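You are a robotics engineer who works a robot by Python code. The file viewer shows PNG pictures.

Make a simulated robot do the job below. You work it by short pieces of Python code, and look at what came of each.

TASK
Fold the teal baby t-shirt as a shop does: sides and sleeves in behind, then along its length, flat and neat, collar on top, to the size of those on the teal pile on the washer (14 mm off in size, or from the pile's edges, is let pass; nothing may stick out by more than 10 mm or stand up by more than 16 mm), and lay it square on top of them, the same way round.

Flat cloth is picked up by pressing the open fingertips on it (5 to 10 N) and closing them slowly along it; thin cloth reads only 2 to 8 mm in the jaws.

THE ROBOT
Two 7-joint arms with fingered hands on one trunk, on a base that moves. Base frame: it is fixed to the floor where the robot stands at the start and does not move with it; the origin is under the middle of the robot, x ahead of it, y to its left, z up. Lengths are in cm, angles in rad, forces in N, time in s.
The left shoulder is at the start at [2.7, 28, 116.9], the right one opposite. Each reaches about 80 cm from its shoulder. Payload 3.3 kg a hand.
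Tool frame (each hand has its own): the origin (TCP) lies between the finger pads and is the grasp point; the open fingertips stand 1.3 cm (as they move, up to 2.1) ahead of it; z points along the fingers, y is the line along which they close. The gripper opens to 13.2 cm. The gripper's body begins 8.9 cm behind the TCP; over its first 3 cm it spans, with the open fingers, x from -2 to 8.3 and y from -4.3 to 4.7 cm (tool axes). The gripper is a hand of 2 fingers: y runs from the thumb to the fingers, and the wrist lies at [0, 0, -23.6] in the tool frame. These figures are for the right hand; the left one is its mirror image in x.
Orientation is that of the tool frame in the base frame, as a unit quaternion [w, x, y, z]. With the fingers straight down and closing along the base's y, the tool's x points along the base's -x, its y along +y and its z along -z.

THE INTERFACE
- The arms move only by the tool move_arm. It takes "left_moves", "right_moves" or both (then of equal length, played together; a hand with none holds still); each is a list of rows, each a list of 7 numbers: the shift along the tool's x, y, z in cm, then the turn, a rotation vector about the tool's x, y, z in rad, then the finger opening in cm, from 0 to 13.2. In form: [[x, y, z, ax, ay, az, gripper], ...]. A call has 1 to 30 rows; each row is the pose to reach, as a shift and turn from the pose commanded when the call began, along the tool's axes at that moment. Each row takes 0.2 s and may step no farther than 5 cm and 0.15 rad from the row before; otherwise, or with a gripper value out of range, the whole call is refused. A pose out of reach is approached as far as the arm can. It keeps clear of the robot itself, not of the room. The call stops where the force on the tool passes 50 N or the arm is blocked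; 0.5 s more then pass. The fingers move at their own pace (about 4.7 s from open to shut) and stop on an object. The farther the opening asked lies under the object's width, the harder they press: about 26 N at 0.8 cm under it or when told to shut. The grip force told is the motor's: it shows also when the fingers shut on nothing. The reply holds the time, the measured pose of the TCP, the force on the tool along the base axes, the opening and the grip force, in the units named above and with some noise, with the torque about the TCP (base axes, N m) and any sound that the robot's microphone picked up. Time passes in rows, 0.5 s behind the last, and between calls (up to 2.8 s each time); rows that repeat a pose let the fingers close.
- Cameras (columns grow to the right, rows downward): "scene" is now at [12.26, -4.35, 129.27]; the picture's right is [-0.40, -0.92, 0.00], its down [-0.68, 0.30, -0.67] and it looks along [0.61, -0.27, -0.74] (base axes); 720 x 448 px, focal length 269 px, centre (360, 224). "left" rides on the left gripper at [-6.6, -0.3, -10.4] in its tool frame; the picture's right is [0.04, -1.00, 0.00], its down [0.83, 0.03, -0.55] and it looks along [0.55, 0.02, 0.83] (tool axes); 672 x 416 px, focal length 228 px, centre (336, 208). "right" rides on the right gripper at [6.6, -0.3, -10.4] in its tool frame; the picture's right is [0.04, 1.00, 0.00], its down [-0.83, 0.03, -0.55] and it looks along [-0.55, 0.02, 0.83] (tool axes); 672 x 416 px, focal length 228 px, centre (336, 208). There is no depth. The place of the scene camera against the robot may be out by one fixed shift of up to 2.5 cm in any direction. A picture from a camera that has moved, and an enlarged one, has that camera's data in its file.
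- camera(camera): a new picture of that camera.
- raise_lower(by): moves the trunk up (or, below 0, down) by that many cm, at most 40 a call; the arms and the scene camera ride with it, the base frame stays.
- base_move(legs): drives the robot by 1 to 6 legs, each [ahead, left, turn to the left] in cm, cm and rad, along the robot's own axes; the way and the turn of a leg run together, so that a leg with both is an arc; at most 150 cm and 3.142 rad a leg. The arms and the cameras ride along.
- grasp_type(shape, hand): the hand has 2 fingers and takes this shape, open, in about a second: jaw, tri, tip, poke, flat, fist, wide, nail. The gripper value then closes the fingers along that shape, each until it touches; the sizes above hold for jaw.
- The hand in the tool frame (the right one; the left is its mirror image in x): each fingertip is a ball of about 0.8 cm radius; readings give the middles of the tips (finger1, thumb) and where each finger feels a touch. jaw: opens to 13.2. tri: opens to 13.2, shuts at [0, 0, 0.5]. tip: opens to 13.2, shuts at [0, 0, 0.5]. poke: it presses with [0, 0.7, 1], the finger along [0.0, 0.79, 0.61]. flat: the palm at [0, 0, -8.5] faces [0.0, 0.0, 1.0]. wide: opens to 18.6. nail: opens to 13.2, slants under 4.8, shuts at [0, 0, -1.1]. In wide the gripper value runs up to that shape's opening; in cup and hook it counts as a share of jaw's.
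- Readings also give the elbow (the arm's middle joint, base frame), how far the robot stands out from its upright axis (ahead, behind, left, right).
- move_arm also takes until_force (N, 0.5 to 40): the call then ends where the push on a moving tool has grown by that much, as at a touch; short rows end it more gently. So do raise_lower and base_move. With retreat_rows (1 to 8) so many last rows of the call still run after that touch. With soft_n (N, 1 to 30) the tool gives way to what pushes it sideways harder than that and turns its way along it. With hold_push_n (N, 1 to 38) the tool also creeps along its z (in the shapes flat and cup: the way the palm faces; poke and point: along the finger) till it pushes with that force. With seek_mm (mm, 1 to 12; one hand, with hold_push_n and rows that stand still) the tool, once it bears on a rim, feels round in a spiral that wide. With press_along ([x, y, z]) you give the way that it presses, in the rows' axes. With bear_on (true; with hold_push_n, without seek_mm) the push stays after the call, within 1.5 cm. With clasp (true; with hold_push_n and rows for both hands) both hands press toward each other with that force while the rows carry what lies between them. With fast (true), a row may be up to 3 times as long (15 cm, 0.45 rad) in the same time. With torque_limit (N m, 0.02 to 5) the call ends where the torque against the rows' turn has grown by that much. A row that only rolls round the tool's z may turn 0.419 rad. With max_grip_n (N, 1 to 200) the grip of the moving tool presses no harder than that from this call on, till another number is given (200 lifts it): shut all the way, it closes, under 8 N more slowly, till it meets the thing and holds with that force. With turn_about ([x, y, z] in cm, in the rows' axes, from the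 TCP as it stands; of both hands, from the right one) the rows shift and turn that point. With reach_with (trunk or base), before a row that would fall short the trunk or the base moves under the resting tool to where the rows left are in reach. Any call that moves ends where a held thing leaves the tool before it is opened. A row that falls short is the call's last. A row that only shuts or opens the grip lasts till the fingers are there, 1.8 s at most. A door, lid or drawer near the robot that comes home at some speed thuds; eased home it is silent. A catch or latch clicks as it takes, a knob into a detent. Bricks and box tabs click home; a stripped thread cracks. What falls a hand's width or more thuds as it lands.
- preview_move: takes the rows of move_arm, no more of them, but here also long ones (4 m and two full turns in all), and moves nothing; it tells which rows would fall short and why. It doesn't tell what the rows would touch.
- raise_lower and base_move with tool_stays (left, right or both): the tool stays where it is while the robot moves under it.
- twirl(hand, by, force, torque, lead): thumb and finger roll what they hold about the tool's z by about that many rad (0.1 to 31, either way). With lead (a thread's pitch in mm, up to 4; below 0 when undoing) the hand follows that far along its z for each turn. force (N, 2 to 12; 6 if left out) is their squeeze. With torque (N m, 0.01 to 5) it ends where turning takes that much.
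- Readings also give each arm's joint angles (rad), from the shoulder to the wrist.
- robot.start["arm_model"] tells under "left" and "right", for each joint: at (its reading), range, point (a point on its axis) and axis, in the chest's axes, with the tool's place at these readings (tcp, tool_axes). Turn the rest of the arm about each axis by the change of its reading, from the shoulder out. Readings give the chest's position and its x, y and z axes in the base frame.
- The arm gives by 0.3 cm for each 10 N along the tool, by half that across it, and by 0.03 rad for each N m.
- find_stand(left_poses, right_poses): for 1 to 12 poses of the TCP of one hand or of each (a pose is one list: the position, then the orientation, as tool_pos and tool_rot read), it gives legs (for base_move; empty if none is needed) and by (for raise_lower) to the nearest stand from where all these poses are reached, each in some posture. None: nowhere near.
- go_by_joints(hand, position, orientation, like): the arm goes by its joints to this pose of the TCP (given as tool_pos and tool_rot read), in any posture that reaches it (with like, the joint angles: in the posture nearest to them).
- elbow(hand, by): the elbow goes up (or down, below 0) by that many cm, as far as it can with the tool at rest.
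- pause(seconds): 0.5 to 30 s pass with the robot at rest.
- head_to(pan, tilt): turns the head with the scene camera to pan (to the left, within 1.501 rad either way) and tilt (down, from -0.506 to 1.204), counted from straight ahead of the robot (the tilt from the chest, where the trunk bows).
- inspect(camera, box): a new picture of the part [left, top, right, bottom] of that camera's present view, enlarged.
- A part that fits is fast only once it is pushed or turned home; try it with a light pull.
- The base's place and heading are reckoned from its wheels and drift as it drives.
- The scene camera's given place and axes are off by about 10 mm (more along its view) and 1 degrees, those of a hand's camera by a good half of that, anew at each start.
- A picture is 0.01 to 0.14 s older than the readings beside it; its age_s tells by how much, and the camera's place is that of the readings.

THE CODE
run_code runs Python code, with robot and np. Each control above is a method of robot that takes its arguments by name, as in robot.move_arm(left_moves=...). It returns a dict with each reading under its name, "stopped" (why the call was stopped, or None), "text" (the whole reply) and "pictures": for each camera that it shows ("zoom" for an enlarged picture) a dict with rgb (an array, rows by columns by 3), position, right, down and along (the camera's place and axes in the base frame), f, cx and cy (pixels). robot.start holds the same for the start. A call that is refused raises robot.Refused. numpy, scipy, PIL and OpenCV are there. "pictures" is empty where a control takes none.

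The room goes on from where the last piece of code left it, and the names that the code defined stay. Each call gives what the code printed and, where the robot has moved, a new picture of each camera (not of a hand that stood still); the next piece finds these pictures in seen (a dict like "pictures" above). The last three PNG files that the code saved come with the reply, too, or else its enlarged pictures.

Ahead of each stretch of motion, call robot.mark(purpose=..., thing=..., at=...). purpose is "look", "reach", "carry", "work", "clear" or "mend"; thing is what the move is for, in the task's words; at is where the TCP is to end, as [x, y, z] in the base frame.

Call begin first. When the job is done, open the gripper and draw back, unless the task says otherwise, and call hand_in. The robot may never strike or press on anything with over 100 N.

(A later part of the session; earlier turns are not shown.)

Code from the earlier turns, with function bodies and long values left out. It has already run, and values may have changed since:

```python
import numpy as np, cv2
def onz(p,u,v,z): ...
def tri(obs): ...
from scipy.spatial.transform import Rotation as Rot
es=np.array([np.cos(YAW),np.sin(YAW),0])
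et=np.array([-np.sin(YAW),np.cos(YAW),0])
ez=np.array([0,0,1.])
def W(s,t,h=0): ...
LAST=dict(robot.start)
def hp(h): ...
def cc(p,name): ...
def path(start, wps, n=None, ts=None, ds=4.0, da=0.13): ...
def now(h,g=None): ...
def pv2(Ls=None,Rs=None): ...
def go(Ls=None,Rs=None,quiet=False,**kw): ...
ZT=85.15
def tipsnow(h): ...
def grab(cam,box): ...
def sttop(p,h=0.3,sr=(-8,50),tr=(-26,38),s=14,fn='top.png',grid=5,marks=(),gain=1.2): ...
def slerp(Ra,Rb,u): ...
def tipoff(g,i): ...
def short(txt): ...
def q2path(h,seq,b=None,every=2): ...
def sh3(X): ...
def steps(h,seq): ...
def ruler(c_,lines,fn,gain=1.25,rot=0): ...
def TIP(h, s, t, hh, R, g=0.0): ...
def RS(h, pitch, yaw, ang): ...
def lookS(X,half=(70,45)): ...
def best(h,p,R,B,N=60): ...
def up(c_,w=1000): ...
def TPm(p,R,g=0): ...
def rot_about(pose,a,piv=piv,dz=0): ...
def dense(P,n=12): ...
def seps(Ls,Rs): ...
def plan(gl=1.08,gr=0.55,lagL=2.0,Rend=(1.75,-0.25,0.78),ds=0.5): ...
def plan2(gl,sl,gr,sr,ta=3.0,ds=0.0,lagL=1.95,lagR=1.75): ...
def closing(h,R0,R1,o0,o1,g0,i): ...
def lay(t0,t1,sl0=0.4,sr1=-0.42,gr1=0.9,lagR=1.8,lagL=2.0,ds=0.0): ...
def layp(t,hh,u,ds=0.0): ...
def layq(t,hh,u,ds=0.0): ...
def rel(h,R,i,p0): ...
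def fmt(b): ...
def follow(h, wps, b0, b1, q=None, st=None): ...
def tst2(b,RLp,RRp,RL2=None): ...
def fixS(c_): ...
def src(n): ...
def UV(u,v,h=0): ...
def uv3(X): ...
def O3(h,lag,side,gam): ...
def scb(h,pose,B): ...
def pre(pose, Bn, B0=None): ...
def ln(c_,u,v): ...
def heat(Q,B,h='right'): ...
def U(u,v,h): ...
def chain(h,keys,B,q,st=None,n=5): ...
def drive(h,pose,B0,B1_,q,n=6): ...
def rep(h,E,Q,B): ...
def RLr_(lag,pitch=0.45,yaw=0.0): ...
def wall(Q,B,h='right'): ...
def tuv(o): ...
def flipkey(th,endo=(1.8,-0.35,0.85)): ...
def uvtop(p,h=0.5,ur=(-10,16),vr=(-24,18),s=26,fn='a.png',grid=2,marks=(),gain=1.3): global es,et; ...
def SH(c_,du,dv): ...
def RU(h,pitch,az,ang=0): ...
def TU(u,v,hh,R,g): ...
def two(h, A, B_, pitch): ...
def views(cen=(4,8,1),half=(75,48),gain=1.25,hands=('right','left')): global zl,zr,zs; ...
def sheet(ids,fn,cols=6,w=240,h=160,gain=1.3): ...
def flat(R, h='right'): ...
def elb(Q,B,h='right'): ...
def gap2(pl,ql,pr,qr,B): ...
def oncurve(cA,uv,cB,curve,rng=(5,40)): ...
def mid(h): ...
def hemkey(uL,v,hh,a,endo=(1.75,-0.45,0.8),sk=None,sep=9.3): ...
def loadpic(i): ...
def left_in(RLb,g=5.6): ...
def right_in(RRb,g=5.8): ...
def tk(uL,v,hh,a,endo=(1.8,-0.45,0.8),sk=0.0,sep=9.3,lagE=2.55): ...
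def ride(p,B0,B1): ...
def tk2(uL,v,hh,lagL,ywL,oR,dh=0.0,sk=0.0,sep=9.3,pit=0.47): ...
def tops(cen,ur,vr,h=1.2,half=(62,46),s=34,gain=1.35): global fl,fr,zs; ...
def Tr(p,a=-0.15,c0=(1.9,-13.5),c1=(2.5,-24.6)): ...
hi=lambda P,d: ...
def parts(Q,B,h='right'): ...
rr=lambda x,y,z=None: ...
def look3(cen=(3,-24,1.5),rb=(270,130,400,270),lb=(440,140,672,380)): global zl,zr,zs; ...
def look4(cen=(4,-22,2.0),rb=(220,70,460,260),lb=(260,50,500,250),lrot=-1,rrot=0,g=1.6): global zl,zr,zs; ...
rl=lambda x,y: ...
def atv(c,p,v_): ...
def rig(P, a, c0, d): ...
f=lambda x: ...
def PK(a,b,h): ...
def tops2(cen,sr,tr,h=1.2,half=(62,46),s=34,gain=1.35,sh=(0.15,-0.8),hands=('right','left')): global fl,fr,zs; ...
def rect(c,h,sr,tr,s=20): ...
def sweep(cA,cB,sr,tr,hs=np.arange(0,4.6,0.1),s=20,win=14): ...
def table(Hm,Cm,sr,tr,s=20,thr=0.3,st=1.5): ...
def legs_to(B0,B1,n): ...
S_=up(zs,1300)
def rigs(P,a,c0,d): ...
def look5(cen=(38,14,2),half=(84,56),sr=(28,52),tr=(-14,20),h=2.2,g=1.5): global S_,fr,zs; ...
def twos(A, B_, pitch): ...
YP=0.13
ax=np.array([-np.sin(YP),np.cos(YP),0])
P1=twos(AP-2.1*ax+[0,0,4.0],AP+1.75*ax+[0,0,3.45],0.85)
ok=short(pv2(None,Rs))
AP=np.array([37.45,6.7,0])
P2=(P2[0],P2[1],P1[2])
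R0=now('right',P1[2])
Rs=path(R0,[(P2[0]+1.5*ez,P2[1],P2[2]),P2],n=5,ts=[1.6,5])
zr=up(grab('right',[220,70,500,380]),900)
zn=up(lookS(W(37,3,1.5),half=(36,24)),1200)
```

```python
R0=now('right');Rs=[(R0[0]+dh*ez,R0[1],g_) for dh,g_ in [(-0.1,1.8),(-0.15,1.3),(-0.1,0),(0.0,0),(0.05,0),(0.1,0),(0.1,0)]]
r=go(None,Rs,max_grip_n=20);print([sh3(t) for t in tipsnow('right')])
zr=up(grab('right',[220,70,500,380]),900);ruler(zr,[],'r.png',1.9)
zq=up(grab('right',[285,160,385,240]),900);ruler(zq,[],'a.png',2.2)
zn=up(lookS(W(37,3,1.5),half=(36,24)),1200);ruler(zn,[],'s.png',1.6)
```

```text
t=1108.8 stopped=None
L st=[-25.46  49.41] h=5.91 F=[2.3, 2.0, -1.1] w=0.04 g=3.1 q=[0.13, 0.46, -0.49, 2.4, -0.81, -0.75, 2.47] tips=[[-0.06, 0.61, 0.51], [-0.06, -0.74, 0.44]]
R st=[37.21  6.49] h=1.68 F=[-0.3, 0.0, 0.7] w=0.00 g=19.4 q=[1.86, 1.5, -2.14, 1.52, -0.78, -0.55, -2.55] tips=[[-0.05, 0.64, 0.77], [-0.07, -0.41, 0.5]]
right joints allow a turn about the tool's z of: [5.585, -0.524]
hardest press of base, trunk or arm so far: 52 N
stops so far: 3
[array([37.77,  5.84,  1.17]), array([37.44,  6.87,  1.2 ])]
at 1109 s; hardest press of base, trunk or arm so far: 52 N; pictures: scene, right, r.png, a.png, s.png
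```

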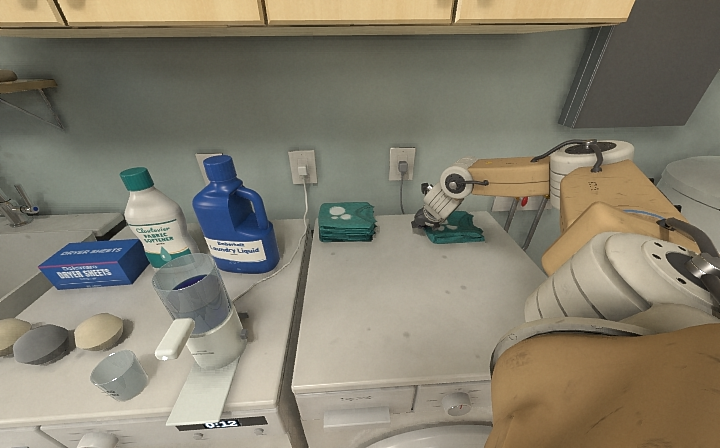

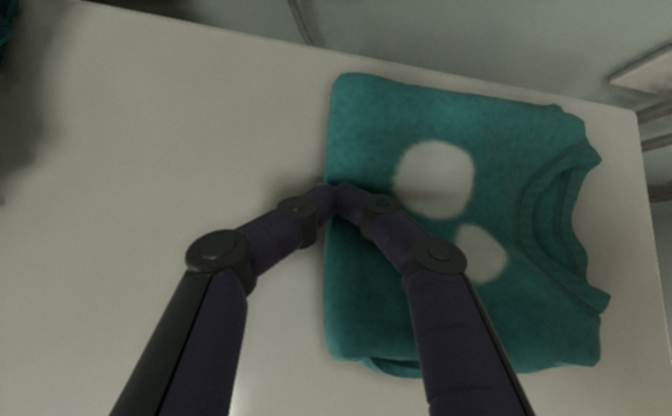

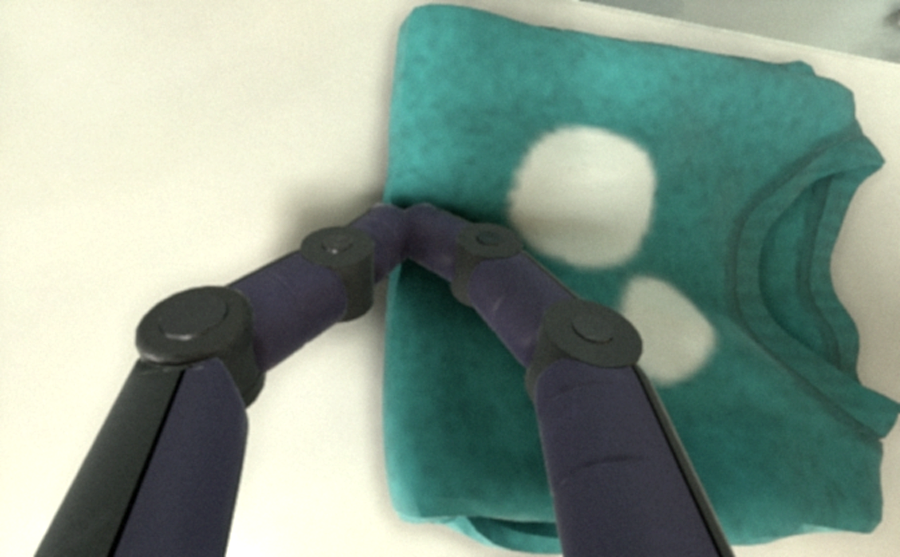

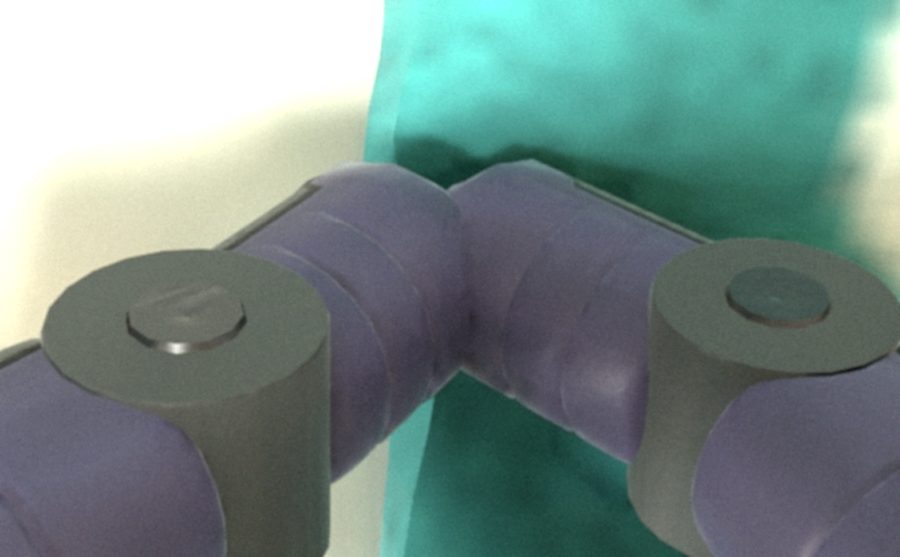

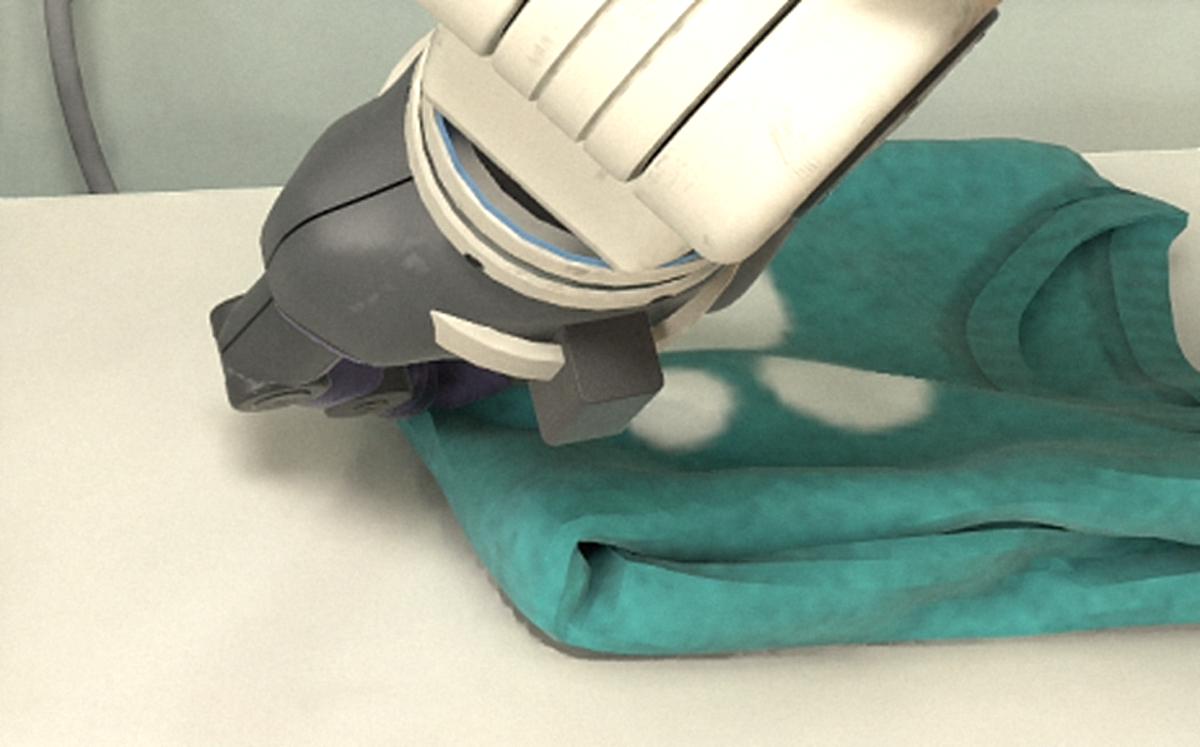

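```python
c=0
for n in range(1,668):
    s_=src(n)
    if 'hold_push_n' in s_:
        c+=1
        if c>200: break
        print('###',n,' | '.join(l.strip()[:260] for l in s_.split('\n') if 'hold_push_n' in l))
print(c)
```

```text
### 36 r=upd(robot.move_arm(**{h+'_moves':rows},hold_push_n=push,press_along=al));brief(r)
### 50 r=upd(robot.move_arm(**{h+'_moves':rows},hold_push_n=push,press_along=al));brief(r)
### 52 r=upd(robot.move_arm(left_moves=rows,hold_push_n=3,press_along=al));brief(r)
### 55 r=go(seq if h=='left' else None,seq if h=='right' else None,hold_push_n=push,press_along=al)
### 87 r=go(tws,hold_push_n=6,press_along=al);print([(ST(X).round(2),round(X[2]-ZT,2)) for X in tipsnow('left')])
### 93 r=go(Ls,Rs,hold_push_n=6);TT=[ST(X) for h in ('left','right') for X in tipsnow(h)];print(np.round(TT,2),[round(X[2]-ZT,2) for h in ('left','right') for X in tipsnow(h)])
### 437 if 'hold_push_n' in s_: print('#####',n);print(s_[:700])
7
at 1109 s; hardest press of base, trunk or arm so far: 52 N; pictures: none, as the robot has not moved
```

```python
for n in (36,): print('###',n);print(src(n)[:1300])
c=[n for n in range(100,300) if 'max_grip_n' in src(n)];print(c)
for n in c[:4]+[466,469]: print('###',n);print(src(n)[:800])
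sheet([505,510,516,522],'a.png',cols=4,w=400,h=300)
```

```text
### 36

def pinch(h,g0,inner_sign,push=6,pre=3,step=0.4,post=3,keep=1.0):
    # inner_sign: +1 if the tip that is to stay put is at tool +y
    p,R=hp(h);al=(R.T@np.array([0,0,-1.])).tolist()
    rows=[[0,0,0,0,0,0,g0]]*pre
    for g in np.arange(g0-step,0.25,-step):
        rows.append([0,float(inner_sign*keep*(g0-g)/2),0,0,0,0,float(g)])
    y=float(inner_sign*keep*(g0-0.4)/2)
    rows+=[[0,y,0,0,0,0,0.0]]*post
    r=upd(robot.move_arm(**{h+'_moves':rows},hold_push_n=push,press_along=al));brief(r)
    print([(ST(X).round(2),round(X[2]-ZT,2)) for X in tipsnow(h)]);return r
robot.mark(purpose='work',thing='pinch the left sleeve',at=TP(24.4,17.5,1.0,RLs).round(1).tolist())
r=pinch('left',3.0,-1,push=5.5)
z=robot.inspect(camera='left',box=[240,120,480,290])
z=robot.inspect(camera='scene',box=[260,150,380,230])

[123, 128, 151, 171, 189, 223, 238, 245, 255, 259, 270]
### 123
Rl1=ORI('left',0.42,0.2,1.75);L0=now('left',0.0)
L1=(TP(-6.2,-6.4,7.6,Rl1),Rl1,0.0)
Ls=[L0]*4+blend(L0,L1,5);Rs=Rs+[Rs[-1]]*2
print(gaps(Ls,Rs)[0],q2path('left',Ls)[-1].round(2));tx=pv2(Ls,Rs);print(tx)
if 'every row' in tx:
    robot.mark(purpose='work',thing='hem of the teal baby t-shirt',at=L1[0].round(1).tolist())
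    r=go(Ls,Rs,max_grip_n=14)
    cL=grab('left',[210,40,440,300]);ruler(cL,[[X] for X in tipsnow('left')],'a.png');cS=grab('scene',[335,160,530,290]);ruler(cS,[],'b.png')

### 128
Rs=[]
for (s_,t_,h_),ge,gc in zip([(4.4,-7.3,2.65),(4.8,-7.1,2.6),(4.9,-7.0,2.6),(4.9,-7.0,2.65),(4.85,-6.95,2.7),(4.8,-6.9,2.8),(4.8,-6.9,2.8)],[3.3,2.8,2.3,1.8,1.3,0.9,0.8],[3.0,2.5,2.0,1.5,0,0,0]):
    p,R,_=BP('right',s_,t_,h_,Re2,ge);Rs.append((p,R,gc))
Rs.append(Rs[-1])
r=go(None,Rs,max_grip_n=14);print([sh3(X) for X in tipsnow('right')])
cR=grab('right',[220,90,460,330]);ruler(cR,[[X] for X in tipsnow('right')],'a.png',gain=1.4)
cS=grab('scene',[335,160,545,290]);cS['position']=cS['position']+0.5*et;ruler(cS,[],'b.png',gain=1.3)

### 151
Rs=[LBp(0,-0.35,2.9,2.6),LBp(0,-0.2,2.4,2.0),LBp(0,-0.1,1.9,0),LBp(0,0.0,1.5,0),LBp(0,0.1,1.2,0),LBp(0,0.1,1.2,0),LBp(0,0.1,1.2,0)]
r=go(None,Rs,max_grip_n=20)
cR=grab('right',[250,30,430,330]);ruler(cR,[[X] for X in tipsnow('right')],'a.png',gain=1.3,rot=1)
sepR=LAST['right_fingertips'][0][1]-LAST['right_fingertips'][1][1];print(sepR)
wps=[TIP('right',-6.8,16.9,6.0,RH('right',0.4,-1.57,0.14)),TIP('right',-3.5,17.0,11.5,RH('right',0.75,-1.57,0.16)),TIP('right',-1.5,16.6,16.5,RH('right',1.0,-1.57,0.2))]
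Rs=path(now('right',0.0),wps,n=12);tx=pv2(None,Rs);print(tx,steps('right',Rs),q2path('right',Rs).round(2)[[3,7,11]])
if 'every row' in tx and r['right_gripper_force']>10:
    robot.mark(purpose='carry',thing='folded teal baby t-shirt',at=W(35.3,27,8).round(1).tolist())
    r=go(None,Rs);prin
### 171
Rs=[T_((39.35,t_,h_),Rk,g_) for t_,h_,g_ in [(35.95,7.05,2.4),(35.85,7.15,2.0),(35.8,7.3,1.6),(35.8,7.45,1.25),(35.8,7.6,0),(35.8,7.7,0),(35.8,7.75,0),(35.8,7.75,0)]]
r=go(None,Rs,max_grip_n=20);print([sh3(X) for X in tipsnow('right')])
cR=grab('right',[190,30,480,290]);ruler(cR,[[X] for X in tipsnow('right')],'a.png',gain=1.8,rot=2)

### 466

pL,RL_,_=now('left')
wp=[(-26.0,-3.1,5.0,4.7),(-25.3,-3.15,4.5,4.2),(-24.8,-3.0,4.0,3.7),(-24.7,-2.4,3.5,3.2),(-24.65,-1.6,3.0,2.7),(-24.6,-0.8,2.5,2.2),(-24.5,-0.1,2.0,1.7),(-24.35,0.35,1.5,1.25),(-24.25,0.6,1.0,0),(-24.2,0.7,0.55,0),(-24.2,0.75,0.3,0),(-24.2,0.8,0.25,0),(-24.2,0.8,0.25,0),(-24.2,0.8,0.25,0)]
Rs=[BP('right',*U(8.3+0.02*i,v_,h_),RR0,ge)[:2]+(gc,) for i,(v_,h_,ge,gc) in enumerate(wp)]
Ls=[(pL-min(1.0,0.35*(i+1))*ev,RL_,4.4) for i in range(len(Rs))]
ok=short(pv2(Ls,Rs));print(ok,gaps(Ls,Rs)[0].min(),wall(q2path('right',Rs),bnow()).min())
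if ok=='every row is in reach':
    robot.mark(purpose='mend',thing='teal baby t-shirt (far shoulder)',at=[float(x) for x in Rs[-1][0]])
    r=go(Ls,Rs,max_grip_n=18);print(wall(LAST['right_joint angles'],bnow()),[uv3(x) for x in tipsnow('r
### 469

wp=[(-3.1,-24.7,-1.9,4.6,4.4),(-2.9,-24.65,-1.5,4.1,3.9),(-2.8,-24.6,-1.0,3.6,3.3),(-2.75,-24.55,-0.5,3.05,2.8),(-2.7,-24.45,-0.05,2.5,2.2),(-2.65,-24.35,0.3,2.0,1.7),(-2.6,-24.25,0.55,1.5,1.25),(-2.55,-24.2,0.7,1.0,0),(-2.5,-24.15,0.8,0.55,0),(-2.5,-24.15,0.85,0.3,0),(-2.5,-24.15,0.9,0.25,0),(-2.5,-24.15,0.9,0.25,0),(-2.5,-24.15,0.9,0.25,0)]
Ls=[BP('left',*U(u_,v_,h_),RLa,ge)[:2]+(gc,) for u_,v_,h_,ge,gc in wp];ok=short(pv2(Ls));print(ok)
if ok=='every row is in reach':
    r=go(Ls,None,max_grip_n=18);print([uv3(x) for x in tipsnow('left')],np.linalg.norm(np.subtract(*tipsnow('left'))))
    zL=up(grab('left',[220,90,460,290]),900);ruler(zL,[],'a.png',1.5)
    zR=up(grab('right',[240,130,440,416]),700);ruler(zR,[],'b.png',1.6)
at 1109 s; hardest press of base, trunk or arm so far: 52 N; pictures: a.png
```

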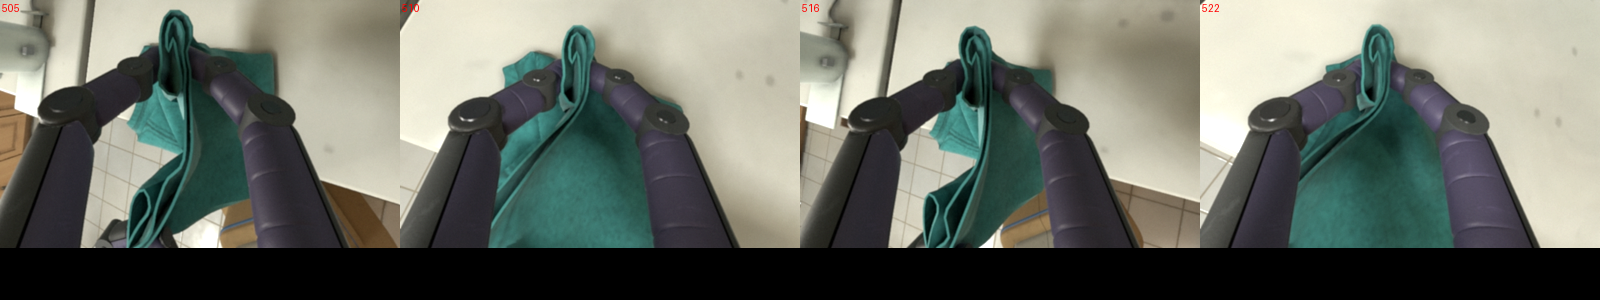

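```python
AP=np.array([37.42,6.9,0])
def nosep(bi,bo,hi,ho,pitch=0.85): return twos(AP-bi*ax+[0,0,hi],AP+bo*ax+[0,0,ho],pitch)
P3=nosep(3.9,1.45,1.1,0.8);g3=P3[2];print(g3)
R0=now('right',0)
Rs=[(R0[0]+0.7*ez,R0[1],0),(R0[0]+1.5*ez,R0[1],0)]+path((R0[0]+1.5*ez,R0[1],g3),[(P3[0]+1.9*ez,P3[1],g3)],n=6)+[(P3[0]+dh*ez,P3[1],g3) for dh in (1.4,0.9,0.5)]
robot.mark(purpose='mend',thing='folded teal baby t-shirt (pinch the fold anew)',at=[float(x) for x in P3[0]])
r=go(None,Rs,quiet=True);F0=r['right_ft_force'];print(F0,[sh3(t) for t in tipsnow('right')])
r=go(None,[(P3[0]+dh*ez,P3[1],g3) for dh in (0.35,0.2,0.05,-0.1,-0.2,-0.3,-0.4)],until_force=2.5);print([sh3(t) for t in tipsnow('right')])
zr=up(grab('right',[220,70,500,380]),900);ruler(zr,[],'r.png',1.9)
zn=up(lookS(W(37,3,1.5),half=(36,24)),1200);ruler(zn,[],'s.png',1.6)
```

```text
3.7084046133154227
[-0.2, 0.2, 1.1] [array([38.03,  3.02,  1.61]), array([37.16,  8.37,  1.44])]
t=1112.7 stopped=stopped in row 4 (right hand): the force on the tool changed by as much as was asked; the commanded pose now lies on the row's line, as far along as the tool got
L st=[-25.47  49.41] h=5.91 F=[2.2, 2.1, -1.2] w=0.04 g=3.2 q=[0.13, 0.46, -0.49, 2.4, -0.81, -0.75, 2.47] tips=[[-0.06, 0.61, 0.51], [-0.06, -0.74, 0.44]]
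R st=[37.24  5.72] h=1.58 F=[-0.3, -0.2, 2.9] w=3.69 g=0.0 q=[1.85, 1.56, -2.12, 1.5, -0.72, -0.47, -2.58] tips=[[0.0, 2.72, 0.63], [0.0, -2.71, 0.34]]
right joints allow a turn about the tool's z of: [5.585, -0.349]
hardest press of base, trunk or arm so far: 52 N
stops so far: 3
stopped in row 4 (right hand): the force on the tool changed by as much as was asked; the commanded pose now lies on the row's line, as far along as the tool got
[array([38.  ,  3.05,  1.28]), array([37.13,  8.42,  1.16])]
at 1113 s; hardest press of base, trunk or arm so far: 52 N; pictures: scene, right, r.png, s.png
```

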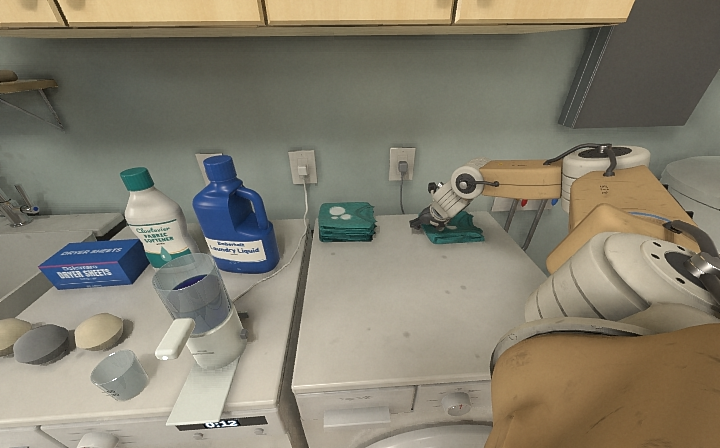

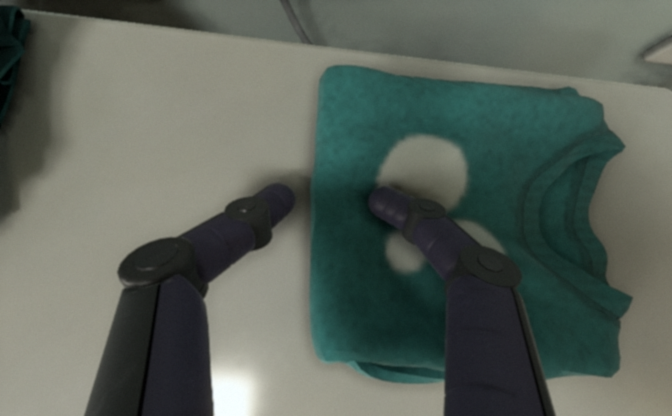

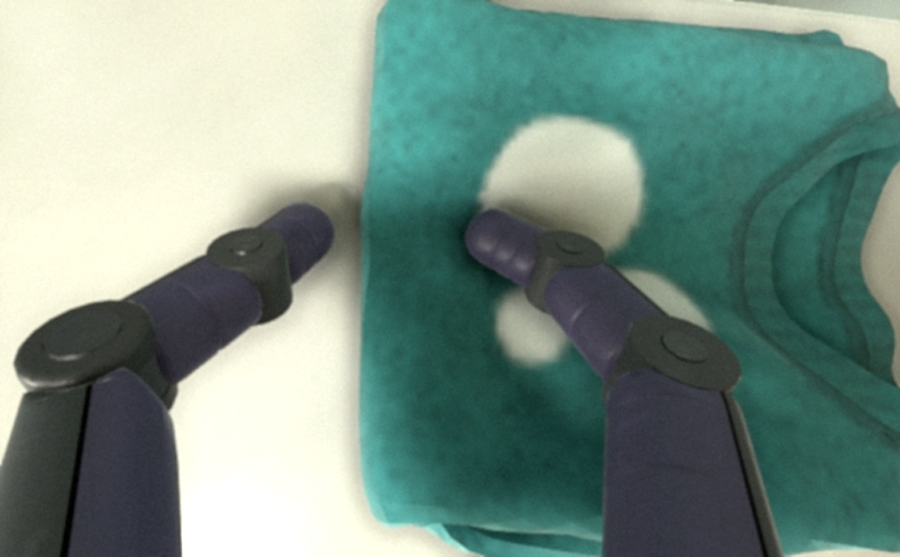

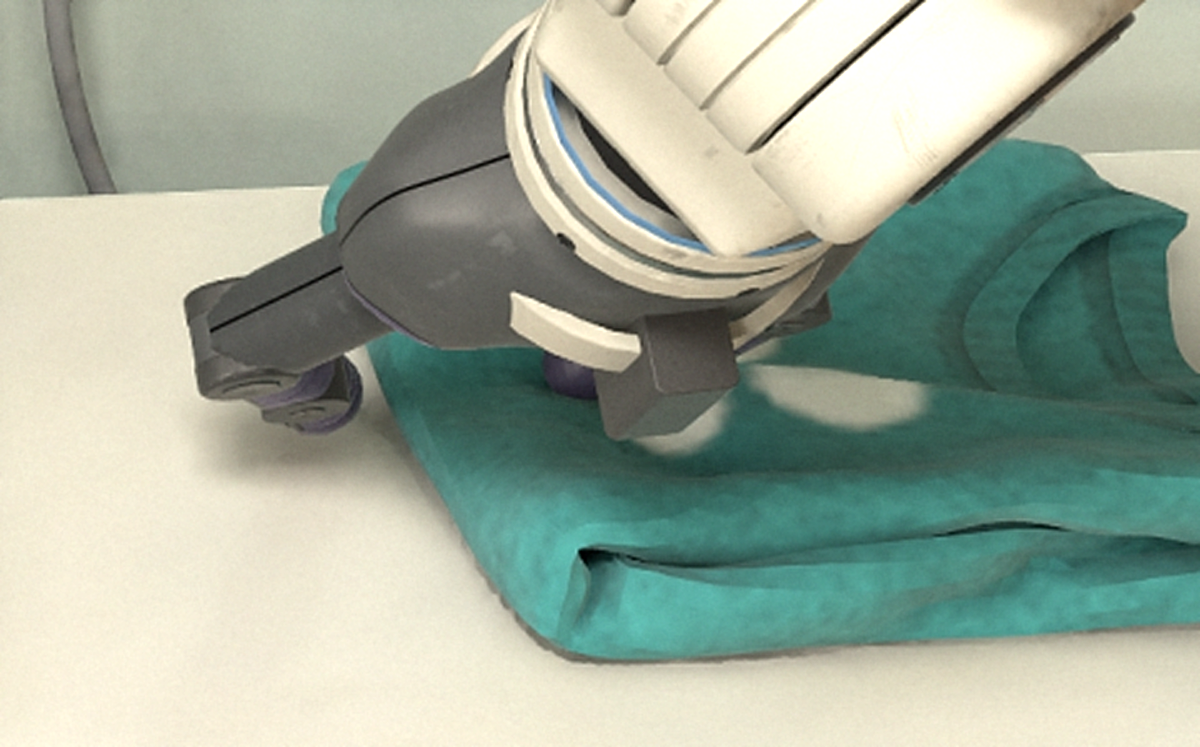

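```python
print(LAST['right_wrist_torque'],[l for l in LAST['text'].split('\n') if 'touch' in l])
Xi=tipsnow('right')[0];p,R=hp('right');es2=np.cos(YP)*es+np.sin(YP)*et
def rollabout(P,X,a,axis): Rr=Rot.from_rotvec(a*axis).as_matrix();return (X+Rr@(P[0]-X),Rr@P[1],P[2])
Rs=[rollabout((p-0.05*ez,R,g3),Xi,-a,es2) for a in (0.03,0.055,0.075,0.09,0.105)];print([sh3(P[0]+P[1]@np.array(LAST['right_fingertips'][1])) for P in Rs])
r=go(None,Rs,until_force=1.8);print([sh3(t) for t in tipsnow('right')],LAST['right_wrist_torque'])
```

```text
[-0.02, 0.04, 0.01] []
[array([37.13,  8.41,  0.94]), array([37.13,  8.4 ,  0.81]), array([37.13,  8.39,  0.7 ]), array([37.13,  8.38,  0.62]), array([37.13,  8.37,  0.54])]
t=1113.9 stopped=stopped in row 4 (right hand): the force on the tool changed by as much as was asked; the commanded pose now lies on the row's line, as far along as the tool got
L st=[-25.46  49.41] h=5.92 F=[2.1, 1.8, -1.3] w=0.04 g=3.2 q=[0.13, 0.46, -0.49, 2.4, -0.81, -0.75, 2.47] tips=[[-0.06, 0.61, 0.51], [-0.06, -0.74, 0.44]]
R st=[37.27  5.7 ] h=1.50 F=[0.1, 0.1, 2.6] w=3.67 g=0.0 q=[1.84, 1.53, -2.12, 1.5, -0.75, -0.52, -2.57] tips=[[-0.03, 2.58, 0.52], [0.0, -2.71, 0.34]]
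right_touch: [-, [-0.47, -3.01, 1.42]]
right joints allow a turn about the tool's z of: [5.585, -0.349]
hardest press of base, trunk or arm so far: 52 N
stops so far: 3
stopped in row 4 (right hand): the force on the tool changed by as much as was asked; the commanded pose now lies on the row's line, as far along as the tool got
[array([37.92,  3.15,  1.4 ]), array([37.15,  8.37,  0.92])] [0.02, 0.09, -0.01]
at 1114 s; hardest press of base, trunk or arm so far: 52 N; pictures: scene, right
```

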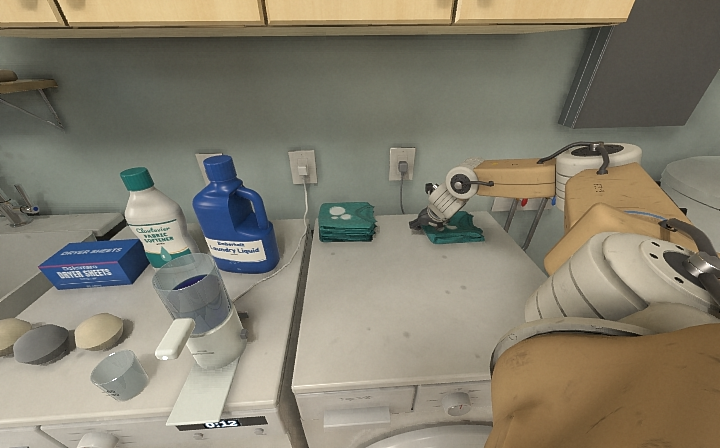

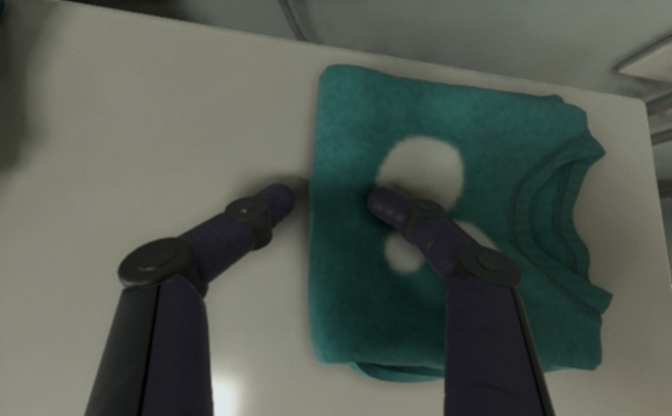

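```python
Xo=np.array([37.15,8.37,0.82]);p,R=hp('right');al=(R.T@np.array([0,0,-1.])).tolist()
def cl(g,gc=None):
    L=g+1.63;dh=np.interp(g,[0.3,3.67],[0.33,0.4]);P=twos(Xo-np.sqrt(L*L-dh*dh)*ax+[0,0,dh],Xo,0.85);return (P[0],P[1],g if gc is None else gc)
Rs=[cl(3.67)]*3+[cl(g) for g in (3.3,2.9,2.5,2.1,1.7,1.3)]+[cl(0.9,0),cl(0.55,0),cl(0.4,0),cl(0.4,0),cl(0.4,0)]
print(sh3(Rs[0][0]),sh3(p),steps('right',Rs))
robot.mark(purpose='work',thing='folded teal baby t-shirt (pinch the fold)',at=[float(x) for x in Rs[-1][0]])
r=go(None,Rs,hold_push_n=6,press_along=al,max_grip_n=20);print([sh3(t) for t in tipsnow('right')],LAST['right_wrist_torque'])
zr=up(grab('right',[220,60,520,400]),900);ruler(zr,[],'r.png',1.9)
zq=up(grab('right',[275,150,395,250]),900);ruler(zq,[],'a.png',2.2)
zn=up(lookS(W(37,4,1.5),half=(42,28)),1200);ruler(zn,[],'s.png',1.6)
```

```text
[37.17  5.74  1.38] [37.27  5.7   1.5 ] (np.float64(0.21), np.float64(0.044))
t=1117.1 stopped=None
L st=[-25.46  49.4 ] h=5.92 F=[2.0, 1.8, -1.2] w=0.04 g=3.5 q=[0.13, 0.45, -0.49, 2.4, -0.81, -0.75, 2.47] tips=[[-0.06, 0.61, 0.51], [-0.06, -0.74, 0.44]]
R st=[36.93  7.44] h=1.20 F=[-0.2, -1.4, 5.2] w=1.10 g=20.1 q=[1.81, 1.45, -2.12, 1.51, -0.79, -0.58, -2.5] tips=[[-0.04, 0.82, 0.17], [-0.09, -0.91, 0.23]]
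left_mean force: [2.05, 1.82, -1.29]
right_mean force: [-0.15, -1.47, 6.67]
right_touch: [-, [-0.49, -0.98, 1.19]]
right joints allow a turn about the tool's z of: [5.585, -0.524]
hardest press of base, trunk or arm so far: 52 N
stops so far: 3
[array([37.13,  6.62,  1.19]), array([36.91,  8.3 ,  0.81])] [0.05, 0.07, 0.02]
at 1117 s; hardest press of base, trunk or arm so far: 52 N; pictures: scene, right, r.png, a.png, s.png
```

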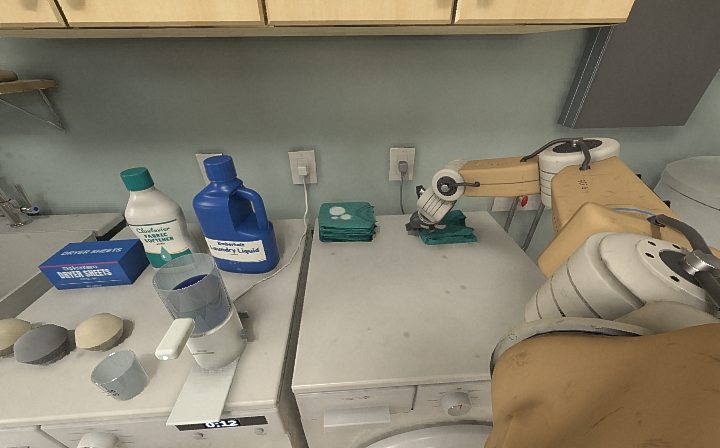

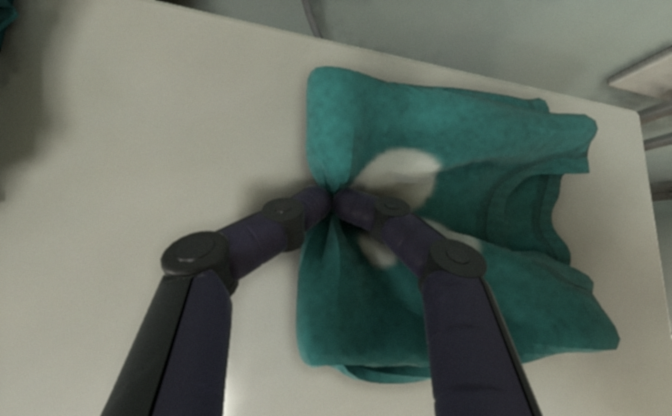

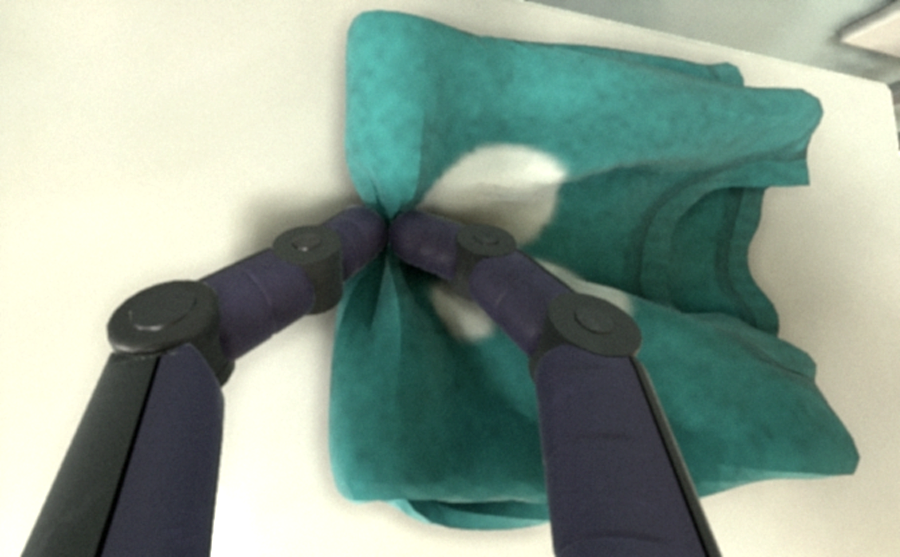

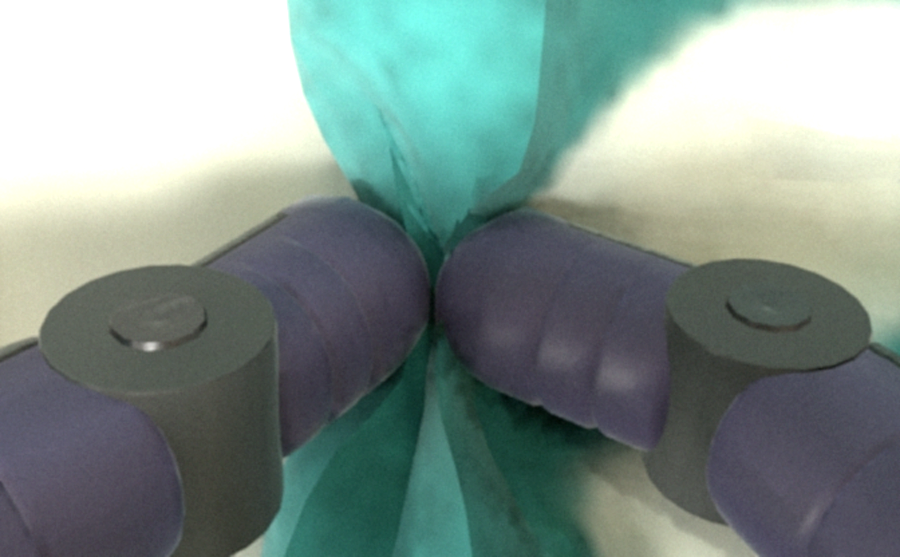

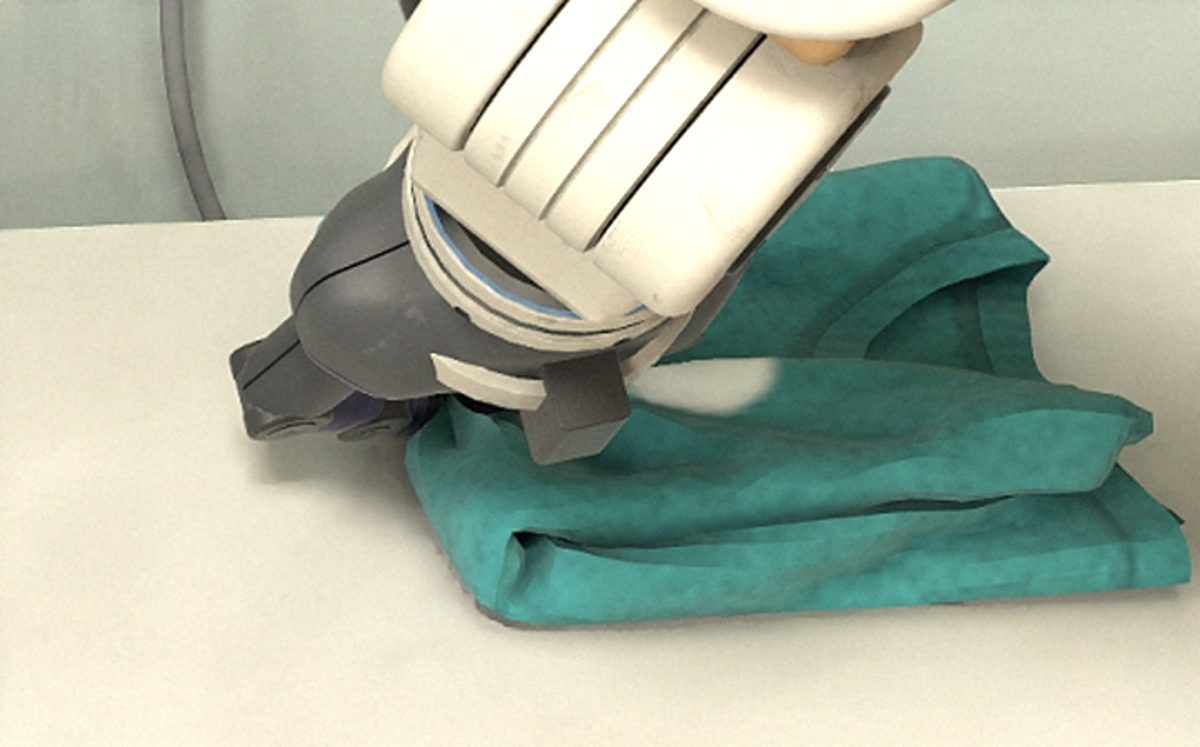

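```python
for nm,uv,h_ in [('hemN',(1189,581),0.1),('foldN',(503,620),0.3),('near',(800,613),0.1)]: print(nm,sh3(onz(zn,*uv,ZT+h_)))
for nm,a,b in [('neckF',(1047,262),(809,183)),('shF',(965,163),(818,100)),('shN',(1103,490),(856,470)),('neckN',(1152,412),(815,365))]:
    X,e=tri([(zn,*a),(zr,*b)]);print(nm,sh3(X),e.round(2))
fr=cc(robot.camera(camera='right')['pictures']['right'],'right');sttop(fr,h=1.0,sr=(26,50),tr=(-14,14),s=34,fn='r.png',grid=2,gain=1.6);print(sh3(fr['position']))
```

```text
hemN [31.55 -7.79  0.1 ]
foldN [29.47  7.37  0.3 ]
near [30.16  0.89  0.1 ]
neckF [41.42 -7.14  2.38] [0.19 0.19]
shF [43.57 -5.48  3.76] [0.1 0.1]
shN [32.   -5.97  3.13] [0.92 0.92]
neckN [35.06 -7.65  2.24] [0.06 0.06]
[34.86  9.3  12.41]
at 1117 s; hardest press of base, trunk or arm so far: 52 N; pictures: r.png
```

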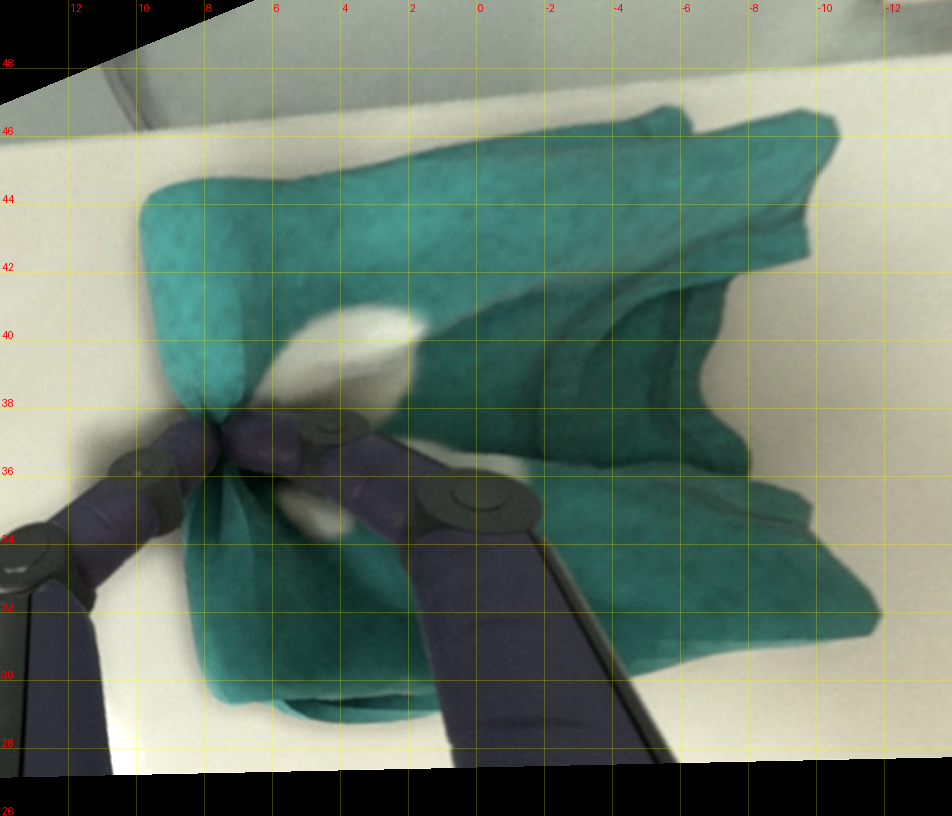

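```python
R0=now('right',0);Rg=RS('right',0.85,0.1,0)
wp=[(R0[0]+0.9*ez+0.2*et,R0[1],0),TIP('right',37.4,10.2,2.9,slerp(R0[1],Rg,0.4))]
Rs=path(R0,wp,n=7,ts=[3,7])
robot.mark(purpose='carry',thing='folded teal baby t-shirt',at=[float(x) for x in W(37.1,37,7.5)])
r=go(None,Rs);print([sh3(t) for t in tipsnow('right')])
def look6(cen,half=(48,32),rb=(200,30,580,400)):
    global zr,zn,zq
    zr=up(grab('right',list(rb)),1000);ruler(zr,[],'r.png',1.8)
    zq=up(grab('right',[275,150,395,250]),700);ruler(zq,[],'a.png',2.2)
    zn=up(lookS(W(*cen),half=half),1300);ruler(zn,[],'s.png',1.6)
look6((37,6,1.5))
```

```text
t=1119.0 stopped=None
L st=[-25.47  49.41] h=5.92 F=[2.1, 1.8, -1.4] w=0.04 g=2.8 q=[0.13, 0.46, -0.49, 2.4, -0.81, -0.75, 2.47] tips=[[-0.06, 0.61, 0.51], [-0.06, -0.74, 0.44]]
R st=[37.32 10.17] h=2.95 F=[-0.2, 0.2, 0.5] w=0.53 g=9.0 q=[1.83, 1.41, -2.07, 1.5, -0.86, -0.55, -2.42] tips=[[-0.02, 0.82, 0.38], [-0.01, -1.03, 0.36]]
right joints allow a turn about the tool's z of: [5.411, -0.524]
hardest press of base, trunk or arm so far: 52 N
stops so far: 3
[array([37.65,  9.36,  2.74]), array([37.43, 11.19,  2.56])]
at 1119 s; hardest press of base, trunk or arm so far: 52 N; pictures: scene, right, r.png, a.png, s.png
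```

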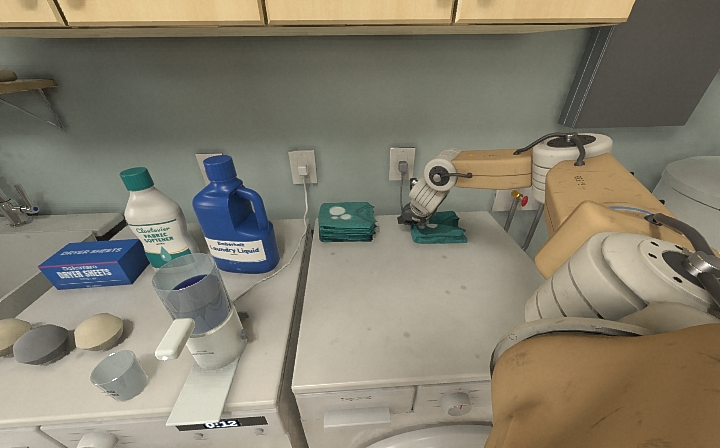

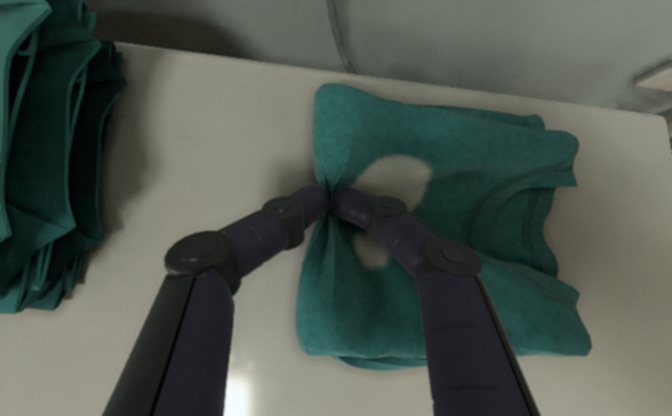

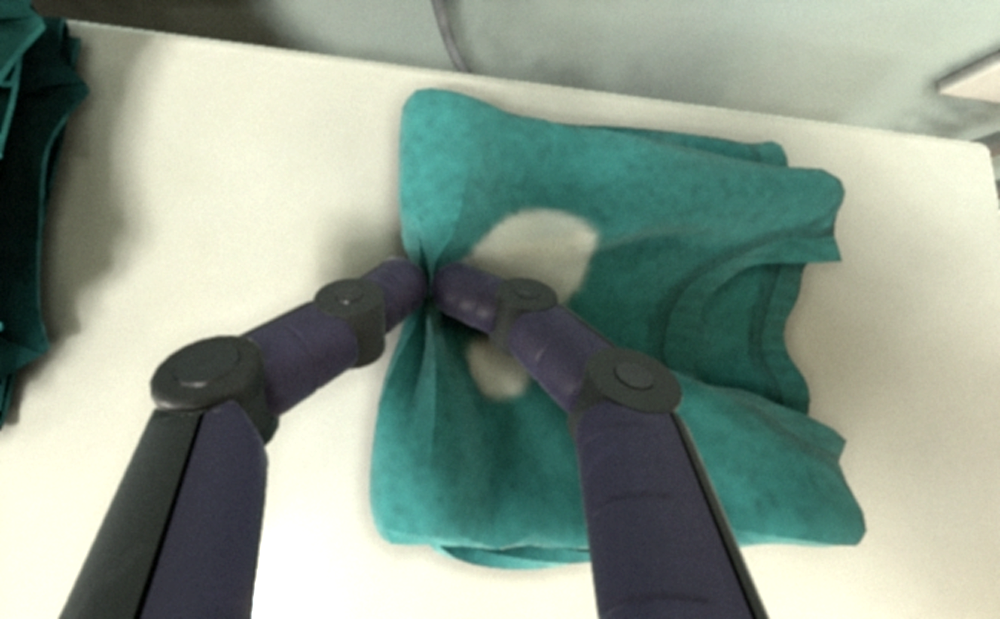

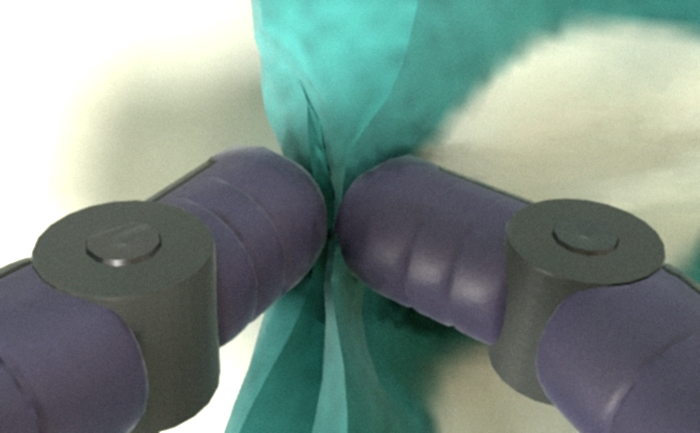

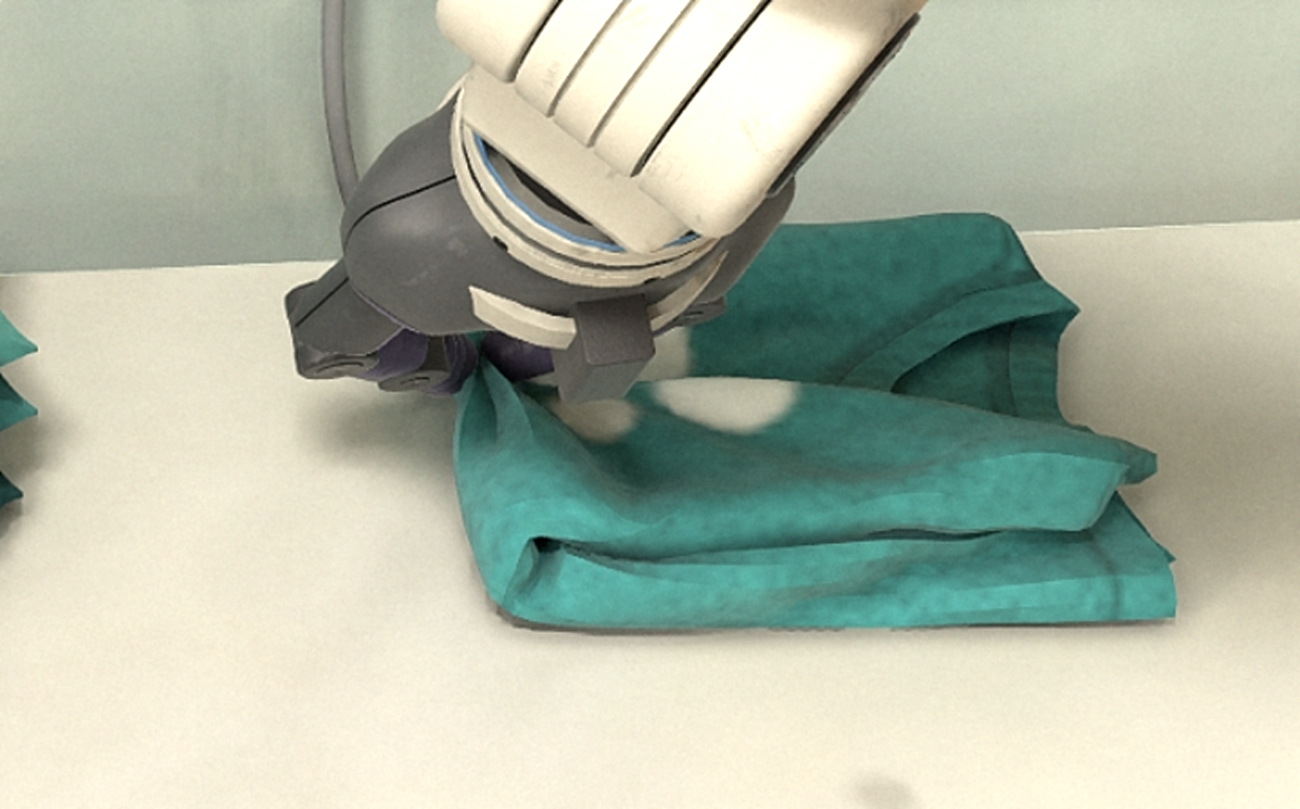

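```python
for nm,uv,h_ in [('hemN',(1175,617),0.1),('foldN',(520,622),0.2),('near',(800,627),0.1)]: print(nm,sh3(onz(zn,*uv,ZT+h_)))
for nm,a,b in [('neckF',(1078,311),(838,260)),('shF',(995,217),(838,178)),('shN',(1088,527),(860,541)),('neckN',(1156,460),(845,441))]:
    X,e=tri([(zn,*a),(zr,*b)]);print(nm,sh3(X),e.round(2))
fr=cc(robot.camera(camera='right')['pictures']['right'],'right');sttop(fr,h=1.0,sr=(26,50),tr=(-10,26),s=34,fn='r.png',grid=2,gain=1.6);print(sh3(fr['position']))
print(sh3(onz(zr,775,143,ZT+1.0)))
```

```text
hemN [30.85 -4.82  0.1 ]
foldN [30.12 10.13  0.2 ]
near [30.24  3.77  0.1 ]
neckF [41.05 -4.98  2.12] [0.11 0.11]
shF [43.42 -3.26  3.44] [0.11 0.11]
shN [31.44 -3.07  3.02] [0.9 0.9]
neckN [34.41 -5.07  2.14] [0.13 0.13]
[35.41 11.31 14.27]
[46.33 -3.66  1.  ]
at 1119 s; hardest press of base, trunk or arm so far: 52 N; pictures: r.png
```

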